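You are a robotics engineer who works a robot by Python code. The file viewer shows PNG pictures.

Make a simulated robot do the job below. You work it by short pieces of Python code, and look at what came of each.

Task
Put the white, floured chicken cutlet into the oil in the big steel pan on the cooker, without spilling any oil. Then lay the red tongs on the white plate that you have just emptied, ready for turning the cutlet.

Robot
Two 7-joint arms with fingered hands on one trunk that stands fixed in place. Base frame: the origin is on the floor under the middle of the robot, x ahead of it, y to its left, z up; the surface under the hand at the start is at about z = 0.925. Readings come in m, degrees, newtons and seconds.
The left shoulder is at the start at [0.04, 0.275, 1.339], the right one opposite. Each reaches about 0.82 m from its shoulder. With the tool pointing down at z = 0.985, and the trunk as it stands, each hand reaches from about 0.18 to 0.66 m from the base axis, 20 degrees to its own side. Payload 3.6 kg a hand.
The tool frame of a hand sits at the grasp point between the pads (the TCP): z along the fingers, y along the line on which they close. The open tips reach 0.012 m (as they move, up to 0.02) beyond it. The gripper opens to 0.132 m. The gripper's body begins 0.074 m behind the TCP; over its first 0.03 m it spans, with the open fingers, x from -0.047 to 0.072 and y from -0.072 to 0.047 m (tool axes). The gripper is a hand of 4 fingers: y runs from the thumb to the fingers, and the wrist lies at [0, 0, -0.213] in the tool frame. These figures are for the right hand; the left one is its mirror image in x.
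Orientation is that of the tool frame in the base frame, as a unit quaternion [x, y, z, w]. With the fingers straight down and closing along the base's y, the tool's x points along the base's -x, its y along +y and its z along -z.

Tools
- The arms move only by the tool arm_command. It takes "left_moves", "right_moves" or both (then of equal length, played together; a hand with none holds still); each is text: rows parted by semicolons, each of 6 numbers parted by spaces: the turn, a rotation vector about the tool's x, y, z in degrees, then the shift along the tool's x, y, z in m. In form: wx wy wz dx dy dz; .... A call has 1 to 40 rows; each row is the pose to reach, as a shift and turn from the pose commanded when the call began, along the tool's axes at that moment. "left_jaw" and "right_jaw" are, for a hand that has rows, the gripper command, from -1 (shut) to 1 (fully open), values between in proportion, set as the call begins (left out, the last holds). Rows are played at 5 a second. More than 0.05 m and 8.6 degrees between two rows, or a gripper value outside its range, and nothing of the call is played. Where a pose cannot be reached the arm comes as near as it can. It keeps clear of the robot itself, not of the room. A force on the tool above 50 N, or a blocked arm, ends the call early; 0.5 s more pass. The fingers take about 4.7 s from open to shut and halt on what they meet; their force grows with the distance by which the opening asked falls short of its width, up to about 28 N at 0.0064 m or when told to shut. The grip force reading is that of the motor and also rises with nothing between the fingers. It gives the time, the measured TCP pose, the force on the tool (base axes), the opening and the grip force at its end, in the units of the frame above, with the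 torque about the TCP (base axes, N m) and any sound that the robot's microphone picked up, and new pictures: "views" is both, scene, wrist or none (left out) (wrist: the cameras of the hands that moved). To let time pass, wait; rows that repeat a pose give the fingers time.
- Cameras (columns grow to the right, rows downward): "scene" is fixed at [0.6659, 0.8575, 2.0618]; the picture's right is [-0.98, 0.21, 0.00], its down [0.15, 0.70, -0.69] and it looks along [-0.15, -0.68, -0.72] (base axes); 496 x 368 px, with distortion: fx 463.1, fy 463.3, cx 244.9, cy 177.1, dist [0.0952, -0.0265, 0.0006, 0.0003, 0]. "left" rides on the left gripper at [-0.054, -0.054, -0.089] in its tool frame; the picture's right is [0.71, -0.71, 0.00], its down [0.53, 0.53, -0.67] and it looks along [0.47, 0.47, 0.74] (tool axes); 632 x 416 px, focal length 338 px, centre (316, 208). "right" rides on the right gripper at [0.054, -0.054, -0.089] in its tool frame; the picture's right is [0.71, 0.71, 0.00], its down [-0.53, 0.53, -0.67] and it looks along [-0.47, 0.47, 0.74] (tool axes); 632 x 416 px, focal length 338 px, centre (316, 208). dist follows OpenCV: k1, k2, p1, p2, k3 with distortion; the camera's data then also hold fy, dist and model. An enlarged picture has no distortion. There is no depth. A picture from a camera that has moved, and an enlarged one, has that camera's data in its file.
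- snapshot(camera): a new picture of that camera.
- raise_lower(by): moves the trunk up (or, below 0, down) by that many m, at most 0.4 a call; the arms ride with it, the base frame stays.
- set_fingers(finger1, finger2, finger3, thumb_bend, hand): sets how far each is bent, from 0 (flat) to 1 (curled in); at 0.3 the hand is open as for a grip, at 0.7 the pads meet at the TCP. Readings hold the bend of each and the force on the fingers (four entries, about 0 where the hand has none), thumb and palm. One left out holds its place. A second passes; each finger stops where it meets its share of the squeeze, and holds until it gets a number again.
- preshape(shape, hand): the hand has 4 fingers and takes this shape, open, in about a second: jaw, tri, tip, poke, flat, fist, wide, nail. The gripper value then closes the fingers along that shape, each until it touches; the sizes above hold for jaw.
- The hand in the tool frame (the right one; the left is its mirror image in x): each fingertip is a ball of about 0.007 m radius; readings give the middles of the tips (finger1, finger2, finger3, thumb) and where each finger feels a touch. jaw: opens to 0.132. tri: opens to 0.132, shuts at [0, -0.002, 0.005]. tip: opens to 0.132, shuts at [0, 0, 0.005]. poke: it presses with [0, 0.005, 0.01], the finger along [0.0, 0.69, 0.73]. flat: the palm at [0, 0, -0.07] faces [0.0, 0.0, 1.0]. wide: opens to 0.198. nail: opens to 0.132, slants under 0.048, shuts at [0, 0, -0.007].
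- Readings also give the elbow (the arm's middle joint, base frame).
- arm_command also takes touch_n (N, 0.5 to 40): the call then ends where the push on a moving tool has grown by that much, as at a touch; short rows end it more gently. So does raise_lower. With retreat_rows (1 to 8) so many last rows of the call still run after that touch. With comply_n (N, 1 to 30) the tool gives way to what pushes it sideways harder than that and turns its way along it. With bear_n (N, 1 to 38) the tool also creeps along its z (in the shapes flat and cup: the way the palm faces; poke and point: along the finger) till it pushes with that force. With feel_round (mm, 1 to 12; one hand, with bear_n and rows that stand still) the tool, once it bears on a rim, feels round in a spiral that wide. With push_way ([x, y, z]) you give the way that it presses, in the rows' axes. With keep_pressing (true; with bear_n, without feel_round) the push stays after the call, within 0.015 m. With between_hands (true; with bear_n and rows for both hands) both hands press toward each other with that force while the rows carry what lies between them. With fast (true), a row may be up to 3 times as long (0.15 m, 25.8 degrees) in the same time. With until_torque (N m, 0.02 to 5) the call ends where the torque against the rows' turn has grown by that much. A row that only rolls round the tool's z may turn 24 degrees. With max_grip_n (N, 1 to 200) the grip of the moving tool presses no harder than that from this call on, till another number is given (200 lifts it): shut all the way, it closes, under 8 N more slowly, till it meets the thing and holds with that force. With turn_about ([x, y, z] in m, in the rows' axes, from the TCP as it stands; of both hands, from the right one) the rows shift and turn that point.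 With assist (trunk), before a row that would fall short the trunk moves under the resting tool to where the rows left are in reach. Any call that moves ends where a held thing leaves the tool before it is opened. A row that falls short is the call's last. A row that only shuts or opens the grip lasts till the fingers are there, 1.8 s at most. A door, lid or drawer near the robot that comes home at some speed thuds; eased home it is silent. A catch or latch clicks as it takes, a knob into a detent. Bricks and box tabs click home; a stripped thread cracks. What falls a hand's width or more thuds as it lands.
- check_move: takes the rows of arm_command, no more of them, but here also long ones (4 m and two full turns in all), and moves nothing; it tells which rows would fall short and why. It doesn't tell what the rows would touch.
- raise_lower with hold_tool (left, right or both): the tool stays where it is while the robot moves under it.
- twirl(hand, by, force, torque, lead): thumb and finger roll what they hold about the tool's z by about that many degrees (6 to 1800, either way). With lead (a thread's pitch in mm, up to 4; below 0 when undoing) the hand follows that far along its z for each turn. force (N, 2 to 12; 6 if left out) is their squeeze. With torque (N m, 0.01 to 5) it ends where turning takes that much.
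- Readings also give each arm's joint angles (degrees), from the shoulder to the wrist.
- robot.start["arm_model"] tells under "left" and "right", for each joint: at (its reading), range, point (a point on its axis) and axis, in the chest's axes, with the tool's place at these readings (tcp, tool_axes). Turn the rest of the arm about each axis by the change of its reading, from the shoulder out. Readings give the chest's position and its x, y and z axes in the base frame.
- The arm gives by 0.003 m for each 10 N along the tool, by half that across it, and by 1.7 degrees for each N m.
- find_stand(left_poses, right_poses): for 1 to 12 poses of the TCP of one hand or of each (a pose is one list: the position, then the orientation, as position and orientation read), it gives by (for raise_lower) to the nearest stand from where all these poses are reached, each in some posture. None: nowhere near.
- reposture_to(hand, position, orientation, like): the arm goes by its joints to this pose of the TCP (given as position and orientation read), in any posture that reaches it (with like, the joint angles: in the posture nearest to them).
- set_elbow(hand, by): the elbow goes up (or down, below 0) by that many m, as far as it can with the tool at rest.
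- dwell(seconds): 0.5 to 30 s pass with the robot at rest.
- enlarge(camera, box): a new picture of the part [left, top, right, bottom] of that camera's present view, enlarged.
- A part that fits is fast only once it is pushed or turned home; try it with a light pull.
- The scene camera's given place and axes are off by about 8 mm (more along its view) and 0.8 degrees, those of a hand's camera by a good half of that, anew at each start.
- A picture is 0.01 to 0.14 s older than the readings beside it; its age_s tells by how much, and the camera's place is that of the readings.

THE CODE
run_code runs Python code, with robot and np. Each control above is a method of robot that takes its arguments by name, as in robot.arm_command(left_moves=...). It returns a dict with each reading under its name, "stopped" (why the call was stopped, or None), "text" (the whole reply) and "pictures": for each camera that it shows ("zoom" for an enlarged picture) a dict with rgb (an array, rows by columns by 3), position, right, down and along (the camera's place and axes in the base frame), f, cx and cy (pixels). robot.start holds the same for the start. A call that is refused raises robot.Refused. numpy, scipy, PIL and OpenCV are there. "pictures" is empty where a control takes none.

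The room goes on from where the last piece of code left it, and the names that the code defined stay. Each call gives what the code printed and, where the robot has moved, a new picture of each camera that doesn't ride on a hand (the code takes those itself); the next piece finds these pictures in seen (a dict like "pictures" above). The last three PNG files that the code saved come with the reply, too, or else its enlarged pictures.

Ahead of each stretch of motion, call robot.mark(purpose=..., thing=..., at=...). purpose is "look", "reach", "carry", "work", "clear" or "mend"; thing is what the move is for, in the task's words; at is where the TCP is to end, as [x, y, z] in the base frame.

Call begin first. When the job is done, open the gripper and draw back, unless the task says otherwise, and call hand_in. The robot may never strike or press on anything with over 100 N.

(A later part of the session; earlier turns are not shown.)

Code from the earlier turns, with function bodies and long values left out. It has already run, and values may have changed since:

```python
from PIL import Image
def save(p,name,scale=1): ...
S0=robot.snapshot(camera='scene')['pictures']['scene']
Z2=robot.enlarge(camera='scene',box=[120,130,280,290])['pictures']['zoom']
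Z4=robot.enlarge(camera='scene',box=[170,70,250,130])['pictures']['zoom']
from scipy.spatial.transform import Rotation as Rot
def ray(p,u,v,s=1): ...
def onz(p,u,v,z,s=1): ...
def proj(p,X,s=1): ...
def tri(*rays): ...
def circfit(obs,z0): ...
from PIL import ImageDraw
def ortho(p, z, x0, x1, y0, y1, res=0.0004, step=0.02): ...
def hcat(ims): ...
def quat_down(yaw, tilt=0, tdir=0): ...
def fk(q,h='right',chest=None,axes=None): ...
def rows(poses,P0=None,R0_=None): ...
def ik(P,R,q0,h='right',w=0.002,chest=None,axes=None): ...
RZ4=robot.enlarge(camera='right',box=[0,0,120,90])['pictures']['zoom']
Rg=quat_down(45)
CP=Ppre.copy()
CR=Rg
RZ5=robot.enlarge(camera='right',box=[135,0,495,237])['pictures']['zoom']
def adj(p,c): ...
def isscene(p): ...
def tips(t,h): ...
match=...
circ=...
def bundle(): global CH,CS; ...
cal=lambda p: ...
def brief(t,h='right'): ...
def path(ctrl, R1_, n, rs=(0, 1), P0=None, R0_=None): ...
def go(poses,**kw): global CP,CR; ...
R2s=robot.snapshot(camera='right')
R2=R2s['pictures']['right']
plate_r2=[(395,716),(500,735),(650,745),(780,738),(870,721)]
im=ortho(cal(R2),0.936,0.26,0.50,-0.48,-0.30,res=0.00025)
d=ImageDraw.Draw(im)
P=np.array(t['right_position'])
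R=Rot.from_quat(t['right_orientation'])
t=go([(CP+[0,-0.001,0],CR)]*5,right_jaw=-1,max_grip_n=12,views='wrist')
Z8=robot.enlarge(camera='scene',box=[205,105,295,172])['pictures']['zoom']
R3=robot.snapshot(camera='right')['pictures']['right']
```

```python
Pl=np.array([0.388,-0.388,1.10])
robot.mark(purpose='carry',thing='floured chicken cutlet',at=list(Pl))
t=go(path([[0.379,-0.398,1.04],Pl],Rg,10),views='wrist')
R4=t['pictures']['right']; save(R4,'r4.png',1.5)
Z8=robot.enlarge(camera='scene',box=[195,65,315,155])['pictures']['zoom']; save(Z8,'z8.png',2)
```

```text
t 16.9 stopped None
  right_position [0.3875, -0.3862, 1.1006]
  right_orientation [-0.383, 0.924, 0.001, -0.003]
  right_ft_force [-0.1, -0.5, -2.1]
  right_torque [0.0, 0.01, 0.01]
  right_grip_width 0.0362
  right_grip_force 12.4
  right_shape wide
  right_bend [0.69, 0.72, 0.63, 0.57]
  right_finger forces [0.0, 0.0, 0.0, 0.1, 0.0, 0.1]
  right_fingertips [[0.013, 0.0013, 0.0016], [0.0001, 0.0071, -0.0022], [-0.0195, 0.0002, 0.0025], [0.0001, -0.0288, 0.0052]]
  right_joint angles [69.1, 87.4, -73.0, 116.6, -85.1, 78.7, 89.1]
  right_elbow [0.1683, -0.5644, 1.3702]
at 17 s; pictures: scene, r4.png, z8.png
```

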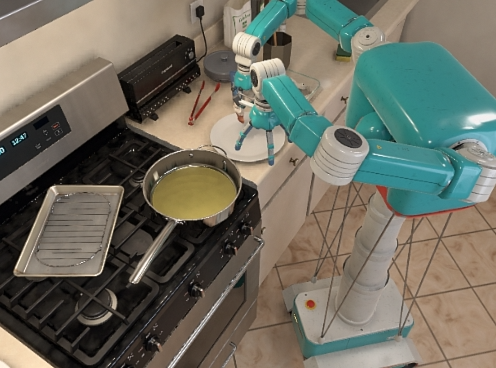

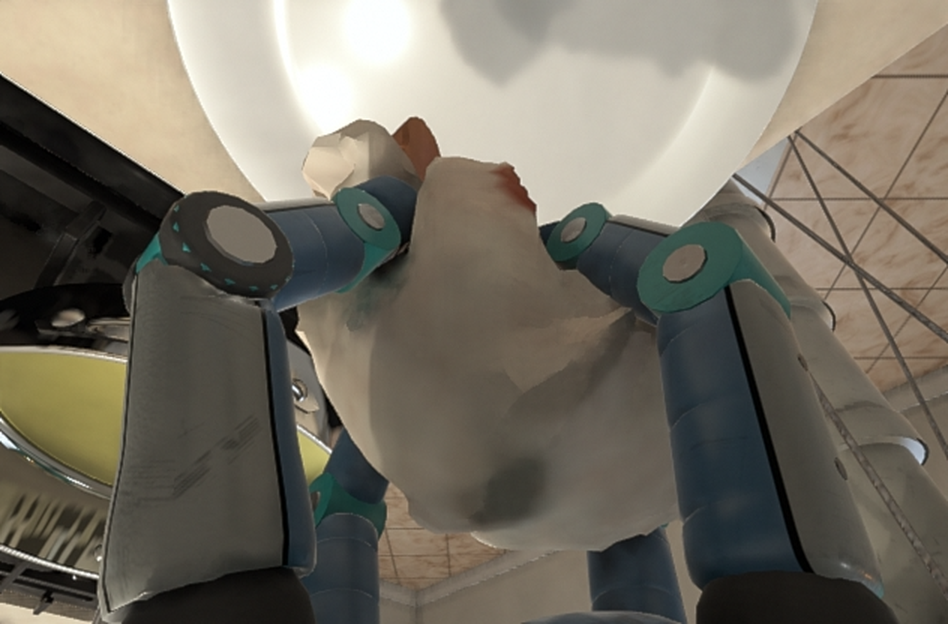

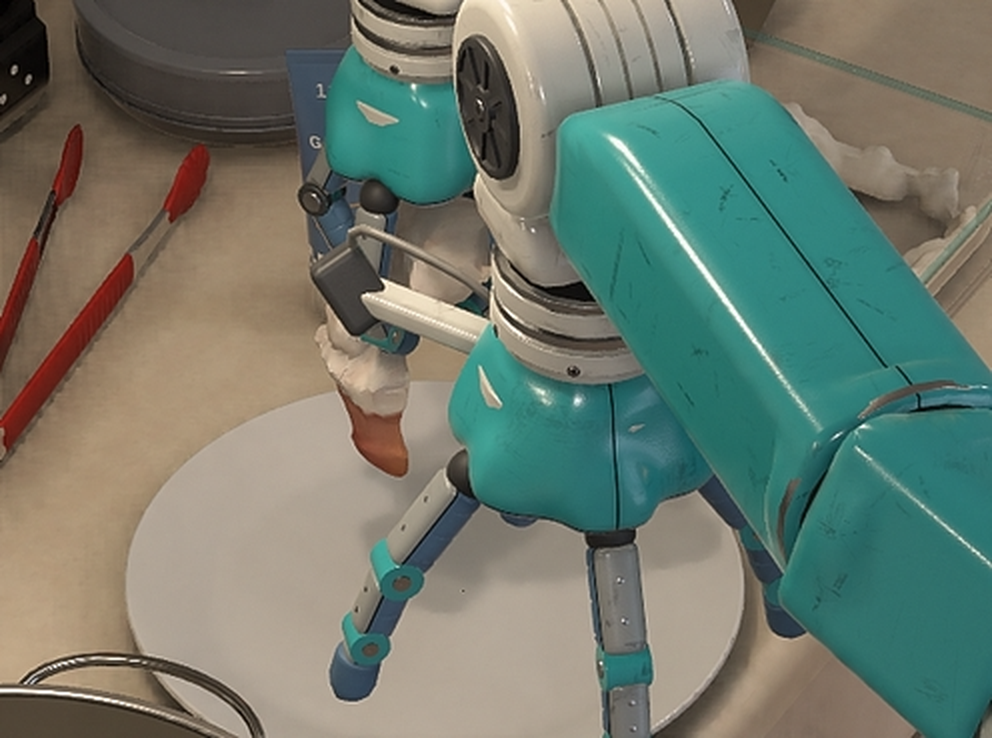

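```python
print(tri(ray(cal(R4),415,119,1.5),ray(cal(Z8),402,474,2)))
Pa=np.array([0.645,-0.132,1.075]); Ra=quat_down(52,20,12)
ps=path([[0.40,-0.37,1.15],[0.52,-0.24,1.155],[0.635,-0.14,1.14],Pa],Ra,18)
for P,R in ps: print(P,round(np.hypot(P[0]-0.613,P[1]+0.136),3))
Pe=np.array([0.600,-0.140,0.978]); Re=quat_down(52,7,12)
ps2=path([[0.648,-0.131,1.02],[0.625,-0.135,0.99],Pe],Re,12,P0=Pa,R0_=Ra)
print(robot.check_move(right_moves=rows(ps+ps2))['text'])
q=t['right_joint angles']
for P,R in (ps+ps2)[::3]+[ps2[-1]]:
    q,e,pts=ik(P,R,q); print(np.round(q),round(e,4),pts[3],pts[5])
```

```text
(array([ 0.4047, -0.392 ,  1.0086]), [0.0066, 0.0066])
[ 0.3887 -0.3869  1.1029] 0.337
[ 0.3915 -0.3831  1.1111] 0.332
[ 0.3975 -0.3754  1.1229] 0.322
[ 0.4083 -0.3625  1.1352] 0.305
[ 0.424  -0.3446  1.145 ] 0.281
[ 0.4436 -0.3229  1.1508] 0.252
[ 0.4659 -0.2986  1.1527] 0.219
[ 0.4901 -0.2731  1.1531] 0.184
[ 0.5157 -0.2474  1.1526] 0.148
[ 0.5418 -0.2222  1.1512] 0.112
[ 0.5678 -0.1986  1.1487] 0.077
[ 0.5924 -0.1771  1.1444] 0.046
[ 0.6135 -0.1588  1.1341] 0.023
[ 0.6289 -0.1455  1.1185] 0.019
[ 0.6381 -0.1378  1.1014] 0.025
[ 0.6426 -0.134   1.0872] 0.03
[ 0.6445 -0.1324  1.0781] 0.032
[ 0.645 -0.132  1.075] 0.032
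every row is in reach
right fingertips at the last pose, as now bent (base frame): [[0.592, -0.15, 0.976], [0.594, -0.136, 0.979], [0.612, -0.125, 0.977], [0.622, -0.157, 0.975]]
[ 69.  87. -73. 116. -86.  78.  89.] 0.0 [ 0.1647 -0.5619  1.3726] [ 0.3882 -0.387   1.3158]
[ 73.  84. -71. 115. -84.  81.  91.] 0.0 [ 0.1823 -0.5525  1.3783] [ 0.3997 -0.3639  1.3479]
[ 79.  71. -71. 107. -87.  83.  95.] 0.0 [ 0.2427 -0.5126  1.3716] [ 0.4418 -0.3028  1.3642]
[ 83.  55. -73.  91. -93.  81.  95.] 0.0 [ 0.3037 -0.4435  1.3601] [ 0.4992 -0.2302  1.3596]
[ 86.  39. -75.  70. -97.  75.  89.] 0.0 [ 0.3401 -0.365   1.3439] [ 0.5545 -0.1707  1.3383]
[  83.   30.  -77.   59. -101.   68.   85.] 0.0 [ 0.3482 -0.3283  1.3155] [ 0.5734 -0.1486  1.288 ]
[  82.   29.  -77.   58. -102.   67.   85.] 0.0 [ 0.3484 -0.3241  1.3075] [ 0.5746 -0.147   1.2733]
[  81.   25.  -77.   50. -100.   67.   80.] 0.0 [ 0.3491 -0.3057  1.2926] [ 0.5855 -0.1444  1.2494]
[ 78.  20. -77.  42. -98.  68.  75.] 0.0 [ 0.3467 -0.2839  1.2703] [ 0.5922 -0.1424  1.2113]
[ 76.  23. -79.  48. -98.  70.  79.] 0.0 [ 0.3441 -0.3     1.2612] [ 0.5784 -0.1447  1.1924]
[ 75.  23. -79.  49. -98.  70.  80.] 0.0 [ 0.3434 -0.3045  1.2598] [ 0.5746 -0.1454  1.1893]
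at 17 s; pictures: scene
```

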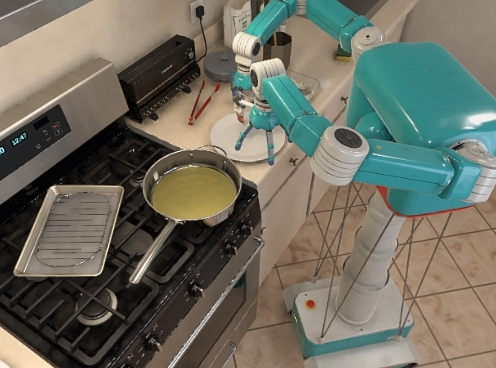

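```python
robot.mark(purpose='carry',thing='floured chicken cutlet',at=list(Pa))
t=go(ps,views='wrist')
R5=t['pictures']['right']; save(R5,'r5.png',2)
Z9=robot.enlarge(camera='scene',box=[125,120,270,230])['pictures']['zoom']; save(Z9,'z9.png',2)
```

```text
t 20.9 stopped None
  right_position [0.6446, -0.1317, 1.0748]
  right_orientation [-0.431, 0.886, -0.041, 0.167]
  right_ft_force [-0.1, 0.4, -1.6]
  right_torque [0.04, 0.02, 0.03]
  right_grip_width 0.033
  right_grip_force 11.8
  right_shape wide
  right_bend [0.7, 0.73, 0.65, 0.58]
  right_finger forces [0.0, 0.1, 0.0, 0.0, 0.0, 0.0]
  right_fingertips [[0.0111, 0.0004, 0.0008], [0.0003, 0.0052, -0.0024], [-0.0166, 0.0003, 0.0032], [0.0002, -0.0271, 0.0065]]
  right_joint angles [81.7, 29.9, -75.5, 59.2, -102.7, 67.9, 85.7]
  right_elbow [0.35, -0.3288, 1.3059]
at 21 s; pictures: scene, r5.png, z9.png
```

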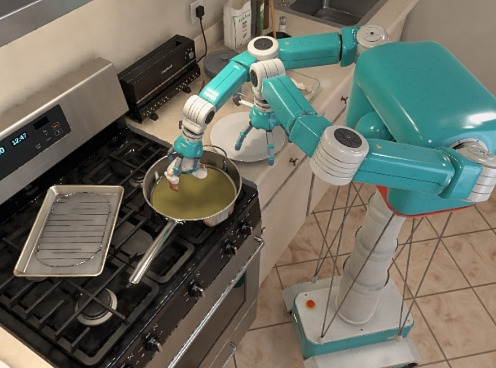

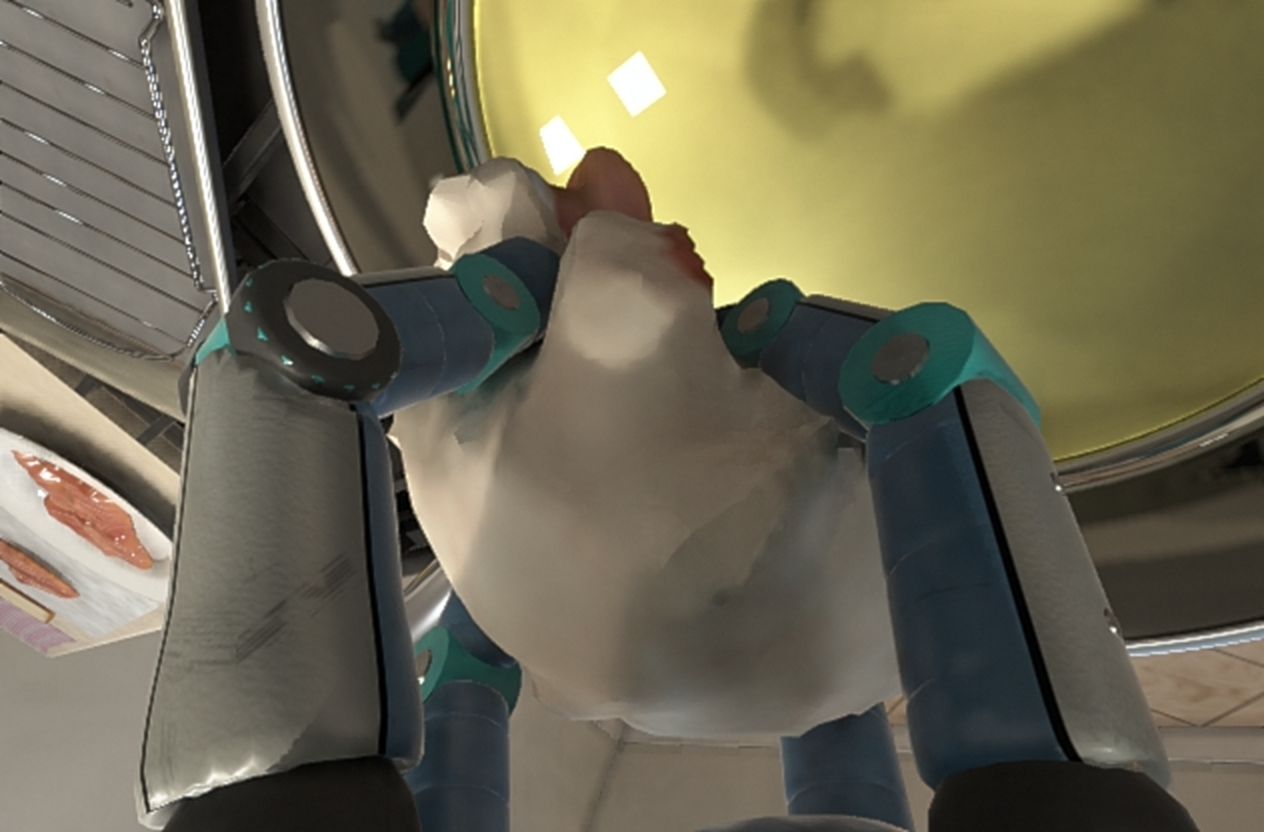

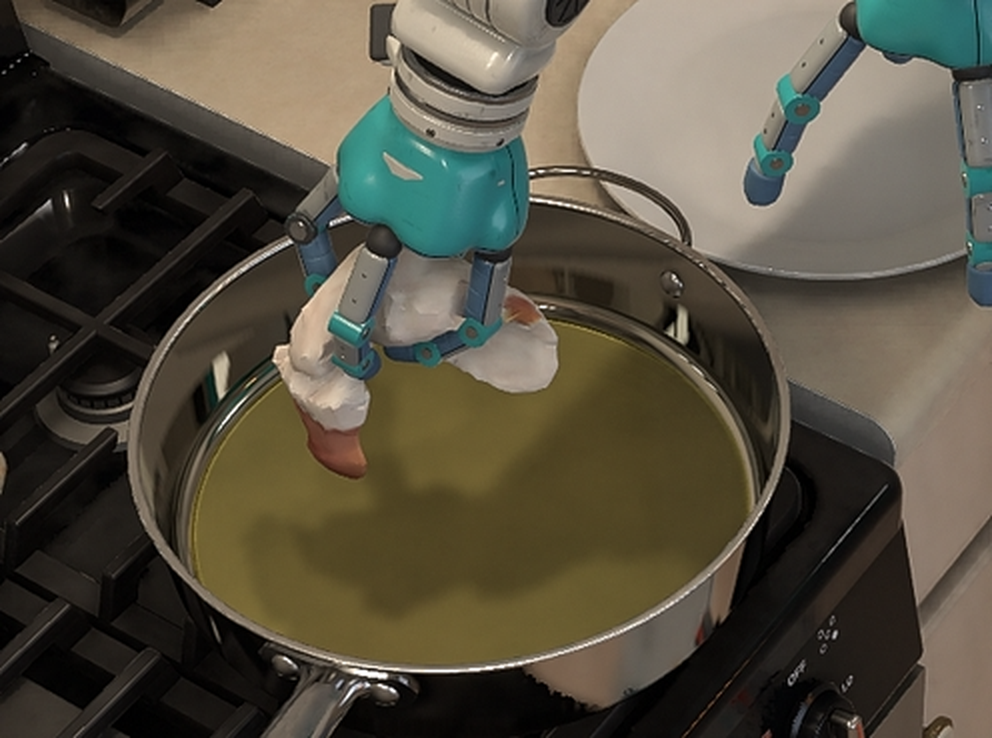

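```python
circ['oil'][0].append((R5,2,[(478,5),(480,80),(490,150),(1060,459),(1150,428),(1255,380)]))
circ['rim'][0].append((R5,2,[(267,5),(282,110),(312,205),(345,265),(1135,649),(1200,641),(1260,629)]))
bundle()
print(tri(ray(cal(R5),615,160,2),ray(cal(Z9),358,474,2)))
for z in (1.03,1.04,1.05,1.06): print(onz(cal(Z9),540,388,z,2))
```

```text
w1 [ 0.3341 -0.3559  0.9381] [0.0007, 0.0004, 0.0006]
w2 [ 0.4415 -0.3834  0.9457] [0.0005, 0.0006, 0.0007, 0.0007]
hinge [ 0.5727 -0.5203  0.9559] [0.0001, 0.0001]
ring [ 0.5793 -0.5085  0.941 ] [0.0003, 0.0003]
notch [ 0.4117 -0.4325  0.9341] [0.0004, 0.0004]
crease [ 0.3402 -0.4203  0.9471] [0.0006, 0.0006]
plate [ 0.3819 -0.396   0.9451  0.1385] 0.0013192457638116625
rim [ 0.6142 -0.136   1.0151  0.15  ] 0.0011176282506214308
oil [ 0.6133 -0.1369  0.9516  0.1303] 0.0010485218505596559
[-0.0033  0.0009  0.002   0.0062  0.0034  0.0034] [ 0.0035  0.0044  0.0017  0.0009 -0.0012 -0.0059] 29.94095958568118
(array([ 0.6718, -0.132 ,  0.9942]), [0.0087, 0.0087])
[ 0.5761 -0.1312  1.03  ]
[ 0.577  -0.1216  1.04  ]
[ 0.5778 -0.1119  1.05  ]
[ 0.5787 -0.1023  1.06  ]
at 21 s; pictures: none, as the robot has not moved
```

```python
Pe=np.array([0.604,-0.140,0.975]); Re=quat_down(52,5,12)
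ps2=path([[0.649,-0.131,1.015],[0.606,-0.140,1.0],Pe],Re,16,rs=(0.25,0.95))
c=robot.check_move(right_moves=rows(ps2))['text']; print(c)
assert c.startswith('every')
robot.mark(purpose='carry',thing='floured chicken cutlet',at=list(Pe))
t=go(ps2,views='wrist')
R6=t['pictures']['right']; save(R6,'r6.png',1.5)
Z9=robot.enlarge(camera='scene',box=[125,120,270,230])['pictures']['zoom']; save(Z9,'z9.png',2)
```

```text
every row is in reach
right fingertips at the last pose, as now bent (base frame): [[0.597, -0.149, 0.973], [0.599, -0.136, 0.977], [0.615, -0.126, 0.973], [0.626, -0.156, 0.971]]
t 24.8 stopped None
  right_position [0.6047, -0.1407, 0.9765]
  right_orientation [-0.437, 0.898, -0.011, 0.046]
  right_ft_force [-0.7, 0.2, 0.9]
  right_torque [0.04, -0.16, -0.02]
  right_grip_width 0.031
  right_grip_force 11.7
  right_shape wide
  right_bend [0.7, 0.73, 0.65, 0.59]
  right_finger forces [0.1, 0.0, 0.1, 0.0, 0.0, 0.0]
  right_fingertips [[0.009, -0.0007, 0.0015], [-0.001, 0.0068, -0.0011], [-0.0166, 0.0003, 0.0032], [0.0002, -0.0243, 0.0055]]
  right_joint angles [75.6, 21.3, -77.3, 45.4, -97.5, 72.1, 77.0]
  right_elbow [0.3457, -0.2969, 1.2569]
at 25 s; pictures: scene, r6.png, z9.png
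```

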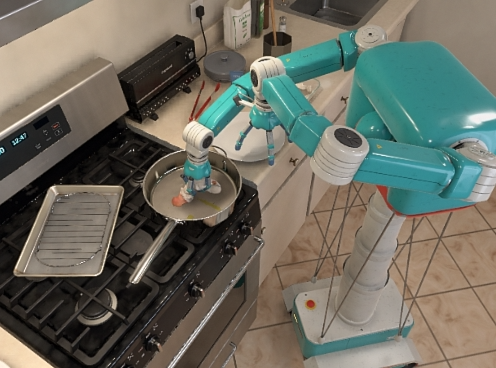

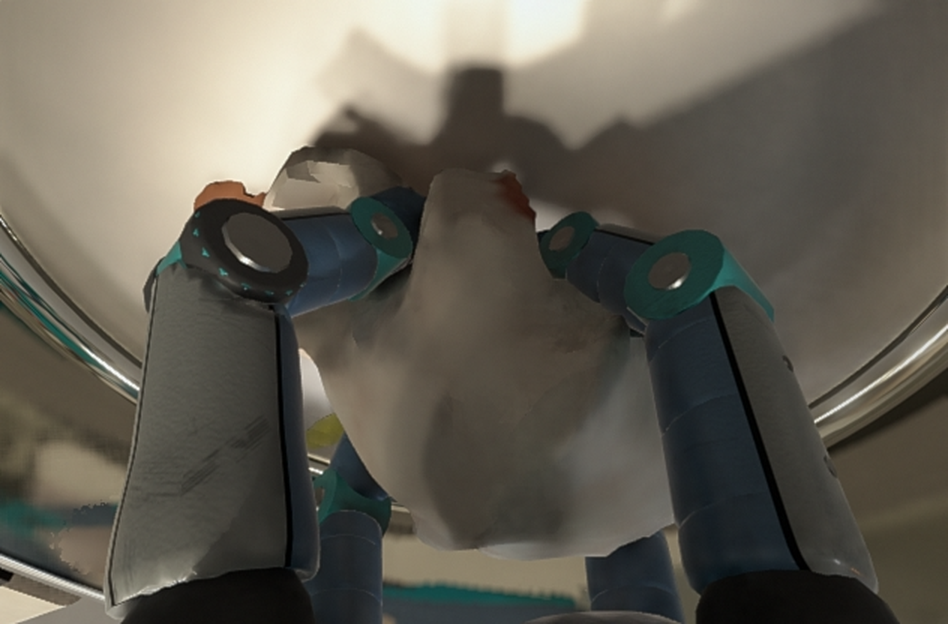

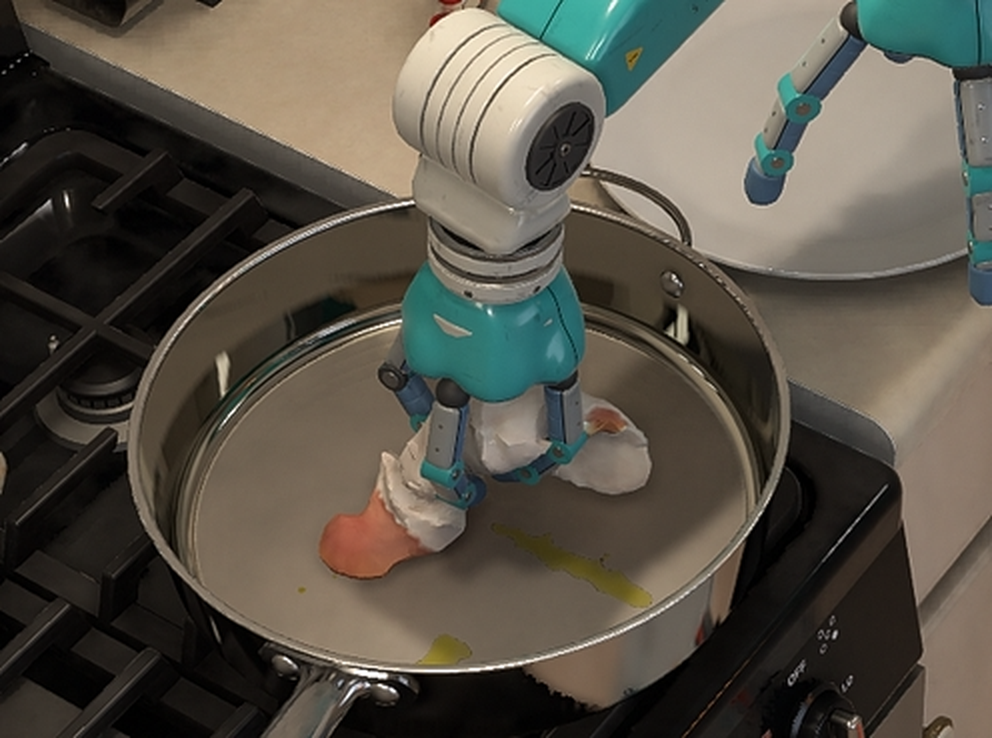

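```python
print(t['text'])
S1=robot.snapshot(camera='scene')['pictures']['scene']; save(S1,'s1.png',2.5)
Z2b=robot.enlarge(camera='scene',box=[120,130,280,290])['pictures']['zoom']; save(Z2b,'z2b.png',2)
df=np.abs(Z2b['rgb'].astype(int)-Z2['rgb'].astype(int))
Image.fromarray(np.clip(df*3,0,255).astype(np.uint8)).resize((992,738)).save('df.png')
```

```text
t: 24.8
left_position: [0.4167, -0.0367, 1.2268]
left_orientation: [-0.001, 1.0, 0.0, 0.001]
left_ft_force: [-0.7, -0.7, 0.1]
left_torque: [0.0, -0.02, 0.01]
left_grip_width: 0.1318
left_grip_force: 0.2
left_shape: jaw
left_bend: [0.3, 0.3, 0.3, 0.3]
left_finger forces: [0.1, 0.0, 0.0, 0.1, 0.0, 0.0]
left_fingertips: [[-0.0736, 0.0003, 0.005], [0.0006, 0.0736, 0.0057], [0.0731, 0.0002, 0.0052], [0.0, -0.0731, 0.0048]]
left_joint angles: [105.9, 21.4, -74.6, 79.5, -73.8, 91.7, -9.8]
left_elbow: [0.3374, 0.2417, 1.4283]
right_position: [0.6047, -0.1407, 0.9765]
right_orientation: [-0.437, 0.898, -0.011, 0.046]
right_ft_force: [-0.7, 0.2, 0.9]
right_torque: [0.04, -0.16, -0.02]
right_grip_width: 0.031
right_grip_force: 11.7
right_shape: wide
right_bend: [0.7, 0.73, 0.65, 0.59]
right_finger forces: [0.1, 0.0, 0.1, 0.0, 0.0, 0.0]
right_fingertips: [[0.009, -0.0007, 0.0015], [-0.001, 0.0068, -0.0011], [-0.0166, 0.0003, 0.0032], [0.0002, -0.0243, 0.0055]]
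right_joint angles: [75.6, 21.3, -77.3, 45.4, -97.5, 72.1, 77.0]
right_elbow: [0.3457, -0.2969, 1.2569]
right joints allow a turn about the tool's z of: [90.0, -240.0]
trunk travel left (down, up): [-0.59, 0.085]
chest position: [0.0014, 0.0001, 1.3132]
chest axes: [[1.0, 0.0, -0.0025], [0.0, 1.0, 0.0002], [0.0025, -0.0002, 1.0]]
at 25 s; pictures: s1.png, z2b.png, df.png
```

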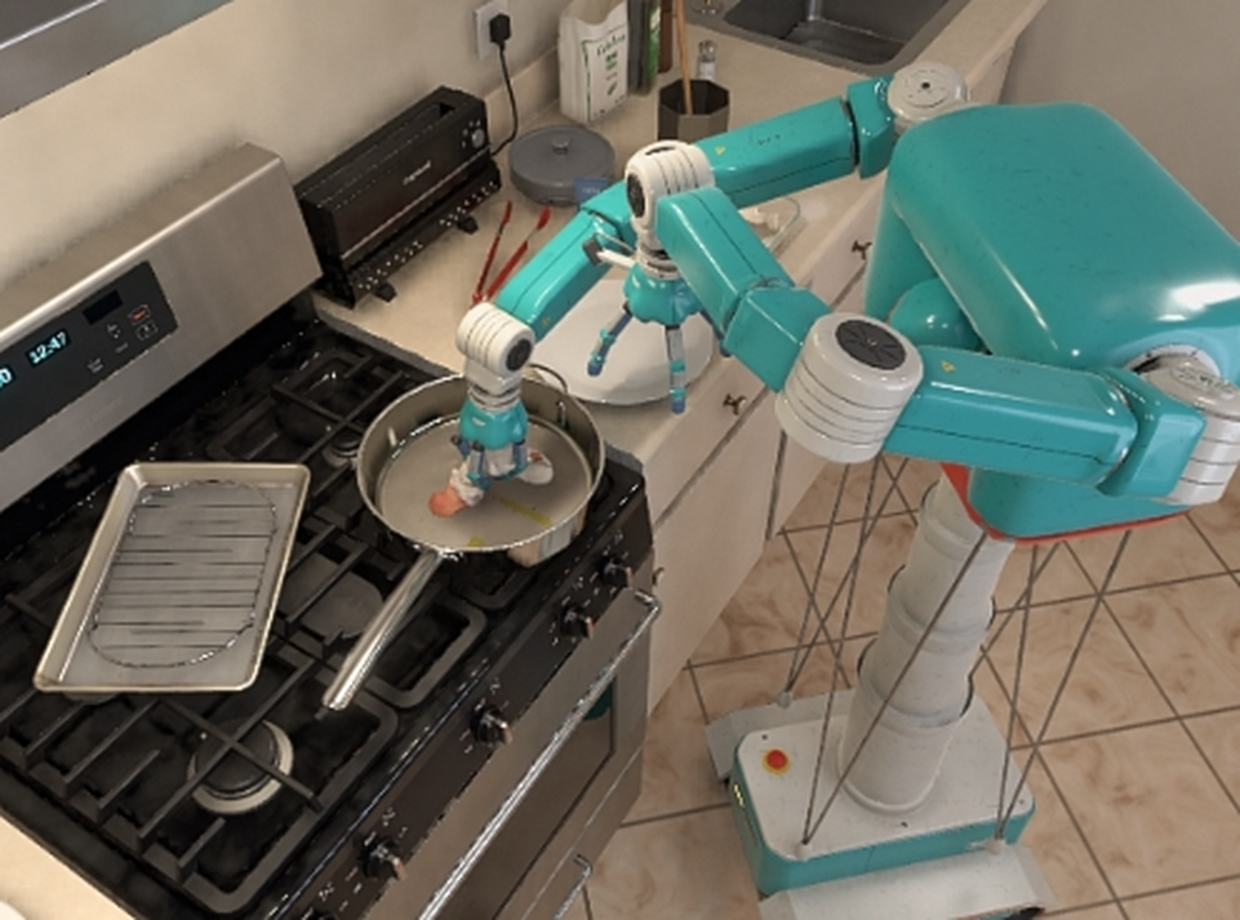

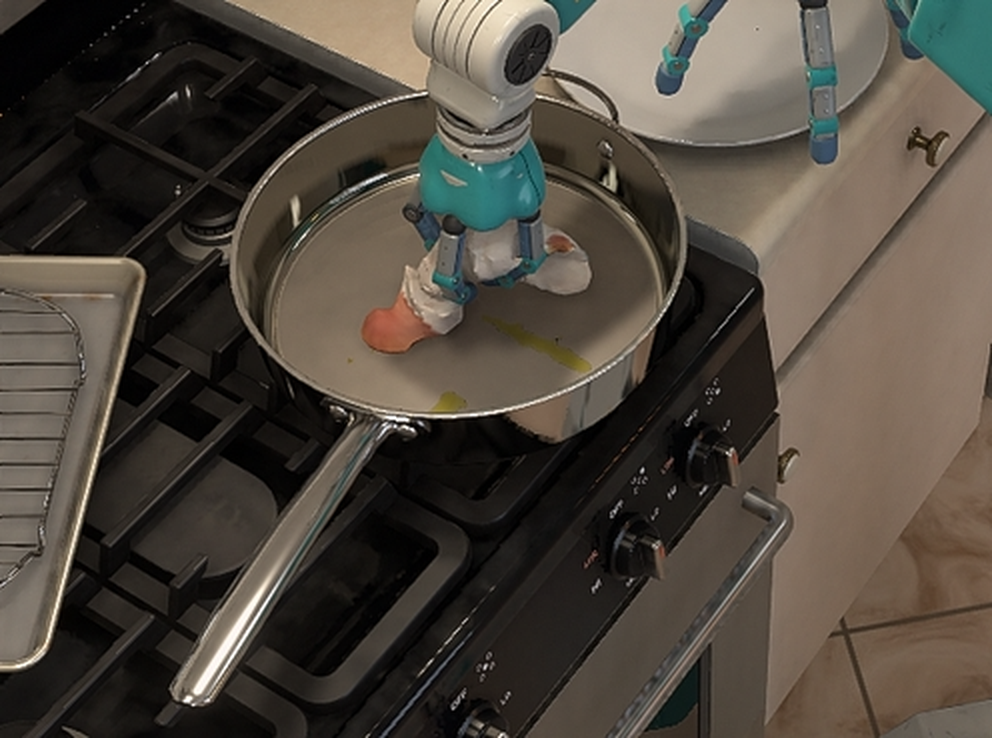

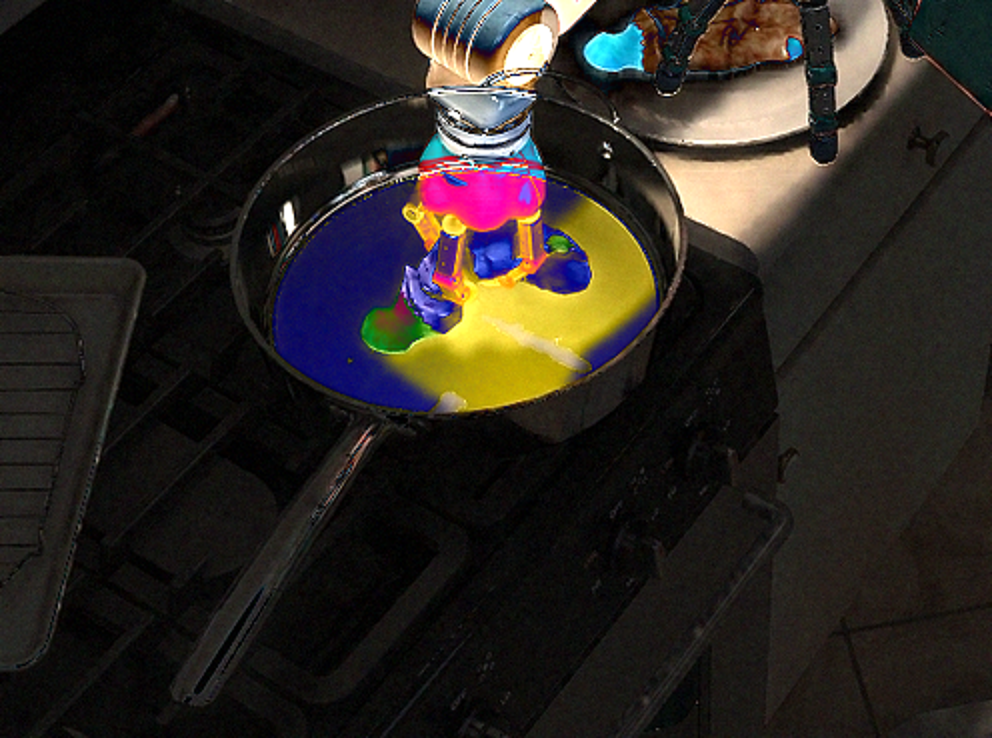

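```python
Pr=CP+[0,0,-0.002]
robot.mark(purpose='clear',thing='floured chicken cutlet',at=list(Pr))
t=go([(Pr,CR)]*3,right_jaw=0.45,views='wrist')
R7=t['pictures']['right']; save(R7,'r7.png',1.5)
Z9=robot.enlarge(camera='scene',box=[125,120,270,230])['pictures']['zoom']; save(Z9,'z9.png',2)
```

```text
t 26.4 stopped None
  right_position [0.6042, -0.1395, 0.9734]
  right_orientation [-0.438, 0.898, -0.012, 0.043]
  right_ft_force [0.3, 0.6, 1.0]
  right_mean force [-0.27, -0.28, -0.09]
  right_torque [-0.02, -0.03, -0.02]
  right_grip_width 0.1384
  right_grip_force 0.0
  right_shape wide
  right_bend [0.24, 0.24, 0.24, 0.31]
  right_finger forces [0.0, 0.1, 0.1, 0.1, 0.1, 0.0]
  right_fingertips [[0.0802, -0.0002, 0.0011], [0.0002, 0.0793, 0.0006], [-0.0788, 0.0003, 0.0015], [-0.0003, -0.0797, 0.0021]]
  right_joint angles [75.5, 20.8, -77.3, 44.4, -97.4, 72.1, 76.4]
  right_elbow [0.344, -0.2902, 1.256]
at 27 s; pictures: scene, r7.png, z9.png
```

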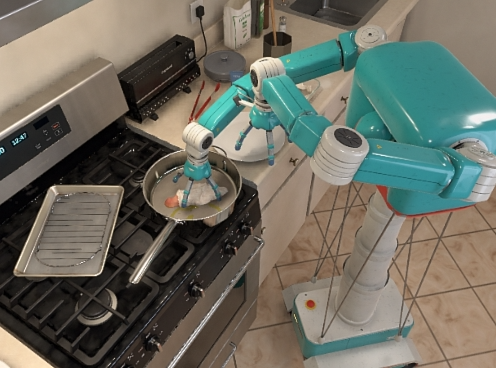

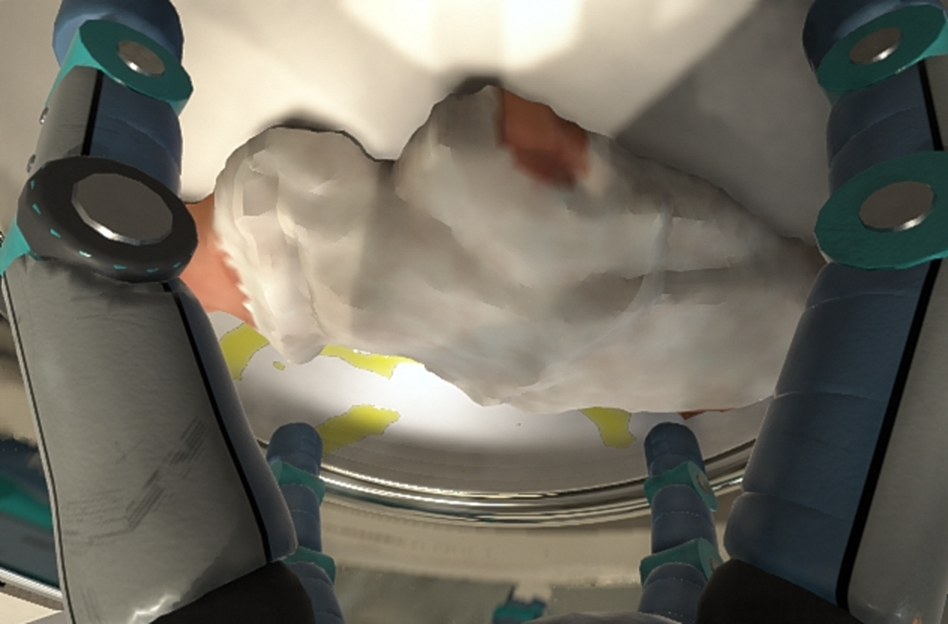

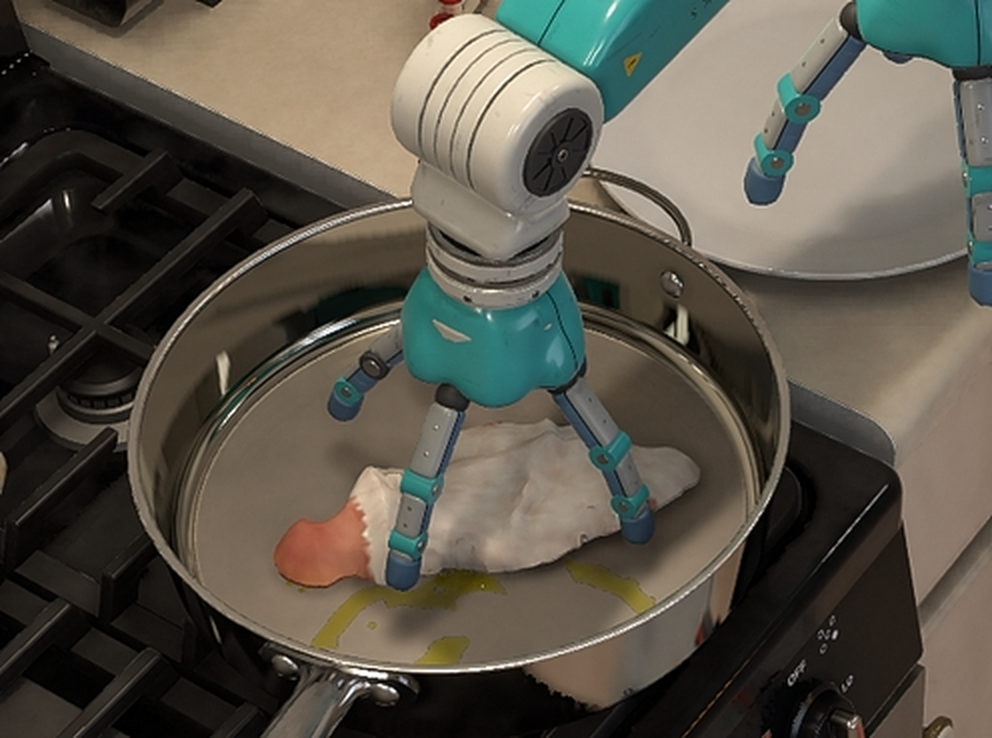

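```python
z4=cal(Z4)
pts={}
for nm,uv,z in [('tipL',(422,130),0.943),('tipR',(608,160),0.943),('hinge top',(260,592),0.956),('L sleeve end top',(357,299),0.951),('R sleeve end top',(497,322),0.951),('L sleeve start top',(259,569),0.951),('R sleeve start top',(306,580),0.951),('foot',(232,292),0.925),('foot2',(270,262),0.925)]:
    pts[nm]=onz(z4,*uv,z,2); print(nm,pts[nm])
print('R start top',tri(ray(z4,306,580,2),ray(cal(RZ4),238,318,1.5)))
print('R start bot',tri(ray(z4,314,620,2),ray(cal(RZ4),299,290,1.5)))
print('L start top',tri(ray(z4,258,570,2),ray(cal(RZ4),173,342,1.5)))
for z in (1.05,1.06,1.07,1.08): print('tube top',onz(z4,822,16,z,2))
print('tube base',onz(z4,820,420,0.925,2))
s0=cal(S0)
for z in (1.07,1.09,1.11): print('toaster top front corners',onz(s0,330,215,z,2.5),onz(s0,483,103,z,2.5))
print('toaster bottom front corners',onz(s0,352,307,0.935,2.5),onz(s0,500,187,0.935,2.5))
ortho(z4,0.945,0.35,0.70,-0.82,-0.46,res=0.0004).save('o2.png')
```

```text
tipL [ 0.4863 -0.7711  0.943 ]
tipR [ 0.4278 -0.7411  0.943 ]
hinge top [ 0.5727 -0.5203  0.956 ]
L sleeve end top [ 0.5222 -0.6695  0.951 ]
R sleeve end top [ 0.4798 -0.648   0.951 ]
L sleeve start top [ 0.5712 -0.5378  0.951 ]
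R sleeve start top [ 0.5578 -0.5295  0.951 ]
foot [ 0.559  -0.7178  0.925 ]
foot2 [ 0.5444 -0.7319  0.925 ]
R start top (array([ 0.5577, -0.5323,  0.949 ]), [0.0002, 0.0002])
R start bot (array([ 0.5563, -0.5314,  0.9335]), [0.0001, 0.0001])
L start top (array([ 0.5712, -0.5399,  0.9487]), [0.0003, 0.0003])
tube top [ 0.3716 -0.6504  1.05  ]
tube top [ 0.3745 -0.6354  1.06  ]
tube top [ 0.3774 -0.6204  1.07  ]
tube top [ 0.3802 -0.6054  1.08  ]
tube base [ 0.3816 -0.6098  0.925 ]
toaster top front corners [ 0.7667 -0.6039  1.07  ] [ 0.5086 -0.8701  1.07  ]
toaster top front corners [ 0.7646 -0.5742  1.09  ] [ 0.5118 -0.8351  1.09  ]
toaster top front corners [ 0.7625 -0.5446  1.11  ] [ 0.5149 -0.8     1.11  ]
toaster bottom front corners [ 0.7599 -0.5586  0.935 ] [ 0.496  -0.8304  0.935 ]
at 27 s; pictures: o2.png
```

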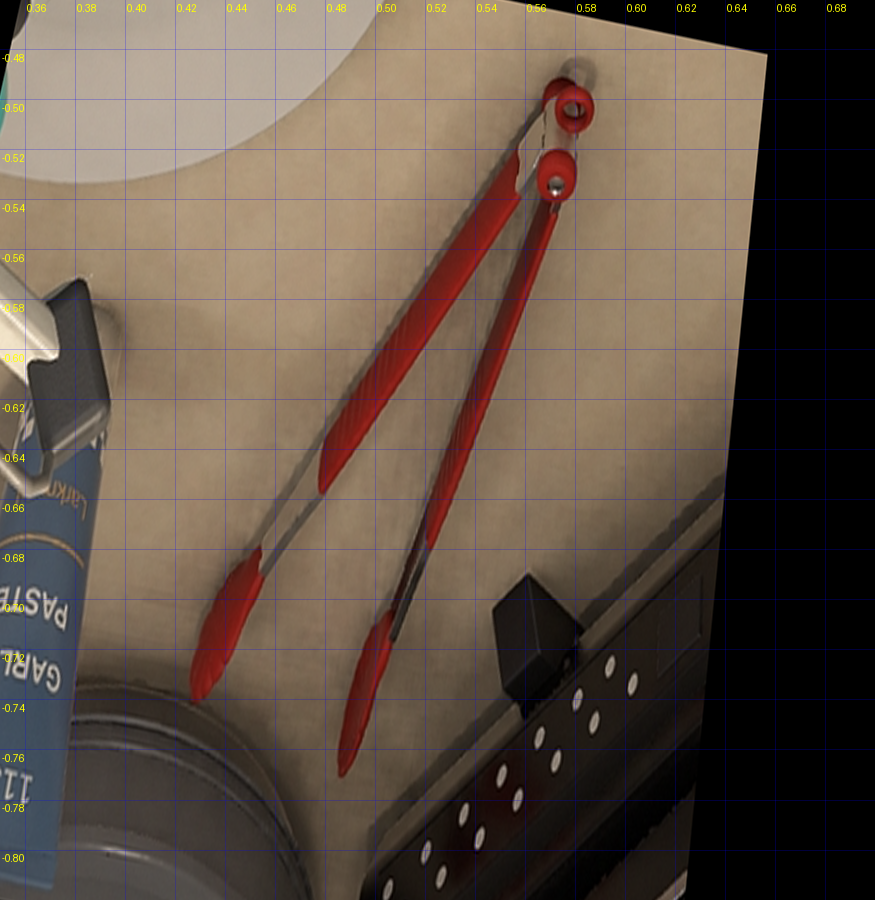

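```python
H=np.array([0.5727,-0.5203,0]); U=np.array([-0.439,-0.898,0])
for s in (0.09,0.11):
  G=H+U*s+[0,0,0.948]
  for tilt in (0,4,8,12):
    Rt=quat_down(19,tilt,-35)
    ps=path([[0.60,-0.145,1.08],[0.55,-0.35,1.10],G+[-0.005,0.02,0.13],G+[0,0,0.07]],Rt,20)+[(G,Rt)]
    print(s,G,tilt,robot.check_move(right_moves=rows(ps))['text'].split('\n')[0])
    print('   ',ik(G,Rt,[60,60,-80,39,-78,58,60])[:2])
```

```text
0.09 [ 0.5332 -0.6011  0.948 ] 0 right hand would fall short: row 21 (row 21: the arm is stretched; short by 0.024 m and 0.0 degrees; the last pose is in reach with the trunk moved by -0.05 m; with assist the robot looks for a place from which the rows are in reach)
    (array([ 62.1237,  47.4189, -81.4135,  11.1885, -72.033 ,  70.9078,  43.836 ]), np.float64(0.005252009650199355))
0.09 [ 0.5332 -0.6011  0.948 ] 4 every row is in reach
    (array([ 60.6014,  53.008 , -79.6222,  23.4164, -76.0553,  66.6589,  50.7428]), np.float64(1.8097771761707265e-05))
0.09 [ 0.5332 -0.6011  0.948 ] 8 every row is in reach
    (array([ 59.4253,  59.965 , -81.543 ,  38.5481, -78.9937,  59.9793,  60.0034]), np.float64(1.4640905175518517e-07))
0.09 [ 0.5332 -0.6011  0.948 ] 12 every row is in reach
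    (array([ 58.781 ,  64.0122, -82.9472,  47.6952, -82.8787,  54.4351,  66.9331]), np.float64(4.12973550041329e-06))
0.11 [ 0.5244 -0.6191  0.948 ] 0 right hand would fall short: row 21 (row 21: the arm is stretched; short by 0.036 m and 0.0 degrees; the last pose is in reach with the trunk moved by -0.05 m; with assist the robot looks for a place from which the rows are in reach)
    (array([ 61.2289,  49.0509, -81.6797,  11.1723, -70.8686,  70.4778,  41.8982]), np.float64(0.006555464886377963))
0.11 [ 0.5244 -0.6191  0.948 ] 4 every row is in reach
    (array([ 60.0434,  51.8206, -78.4311,  17.3989, -75.0532,  67.5651,  45.4638]), np.float64(4.866548094925114e-05))
0.11 [ 0.5244 -0.6191  0.948 ] 8 every row is in reach
    (array([ 58.3479,  60.6297, -80.6805,  36.3721, -77.7838,  60.1244,  56.5573]), np.float64(1.5882446511660078e-06))
0.11 [ 0.5244 -0.6191  0.948 ] 12 every row is in reach
    (array([ 57.5776,  64.991 , -82.1657,  46.0929, -81.35  ,  54.2659,  63.5765]), np.float64(3.3812772983449365e-06))
at 28 s; pictures: scene
```

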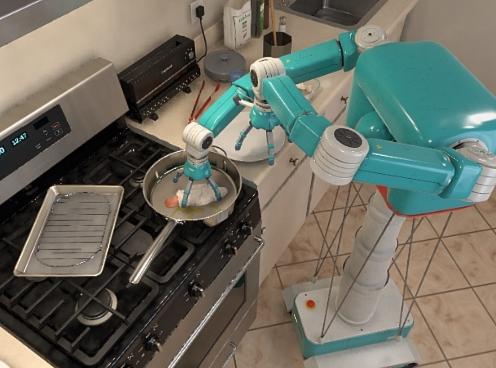

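```python
Pc=np.array([0.595,-0.16,1.06]); Rc=quat_down(48,7,5)
G=H+U*0.10+[0,0,0.949]; Rt=quat_down(19,5.5,-35)
Pp=G+[-0.003,0.002,0.06]
p1=path([[0.603,-0.141,1.03],Pc],Rc,6)
p2=path([[0.575,-0.24,1.10],[0.55,-0.42,1.10],Pp+[0,0.015,0.06],Pp],Rt,18,P0=Pc,R0_=Rc)
c=robot.check_move(right_moves=rows(p1+p2+[(G,Rt)]))['text']; print(c); assert c.startswith('every')
robot.mark(purpose='clear',thing='floured chicken cutlet',at=list(Pc))
t=go(p1)
robot.mark(purpose='reach',thing='red tongs',at=list(Pp))
t=go(p2,right_jaw=0.05,views='wrist')
R8=t['pictures']['right']; save(R8,'r8.png',2)
Z10=robot.enlarge(camera='scene',box=[160,55,260,130])['pictures']['zoom']; save(Z10,'z10.png',2)
im=ortho(cal(R8),0.949,0.42,0.64,-0.70,-0.48,res=0.00025); d=ImageDraw.Draw(im)
for f in t['right_fingertips']:
    X=G+Rt.apply(f); u=(X[0]-0.42)/0.00025; v=(-0.48-X[1])/0.00025; print(X)
    d.ellipse([u-28,v-28,u+28,v+28],outline='lime')
im.save('o1.png')
```

```text
every row is in reach
right fingertips at the last pose, as now bent (base frame): [[0.455, -0.636, 0.943], [0.503, -0.536, 0.941], [0.603, -0.584, 0.951], [0.554, -0.685, 0.953]]
t 29.8 stopped None
  right_position [0.5946, -0.1604, 1.0591]
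  right_orientation [-0.409, 0.911, -0.019, 0.058]
  right_ft_force [-0.1, 0.4, 0.1]
  right_torque [0.01, -0.03, -0.02]
  right_grip_width 0.1439
  right_grip_force 0.0
  right_shape wide
  right_bend [0.25, 0.25, 0.24, 0.17]
  right_finger forces [0.0, 0.1, 0.1, 0.0, 0.0, 0.0]
  right_fingertips [[0.0783, 0.0003, 0.0024], [-0.0007, 0.0789, 0.002], [-0.0801, -0.0004, 0.0027], [0.0, -0.079, 0.0017]]
  right_joint angles [80.4, 32.9, -75.5, 62.7, -96.3, 78.4, 87.5]
  right_elbow [0.345, -0.3472, 1.3031]
t 33.7 stopped None
  right_position [0.5273, -0.6071, 1.0087]
  right_orientation [-0.164, 0.985, -0.032, 0.034]
  right_ft_force [0.0, 0.2, 0.0]
  right_torque [-0.01, 0.0, -0.01]
  right_grip_width 0.1036
  right_grip_force 0.1
  right_shape wide
  right_bend [0.39, 0.39, 0.38, 0.39]
  right_finger forces [0.0, 0.0, 0.0, 0.0, 0.0, 0.1]
  right_fingertips [[0.0587, 0.0, 0.006], [0.0009, 0.0588, 0.0068], [-0.0588, 0.0001, 0.0046], [-0.0004, -0.0579, 0.0058]]
  right_joint angles [59.9, 66.2, -70.2, 45.4, -86.1, 71.3, 61.7]
  right_elbow [0.2392, -0.5164, 1.2884]
[ 0.4739 -0.6296  0.9397]
[ 0.5095 -0.5553  0.9376]
[ 0.5846 -0.591   0.9477]
[ 0.5483 -0.6649  0.9477]
at 34 s; pictures: scene, r8.png, z10.png, o1.png
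```

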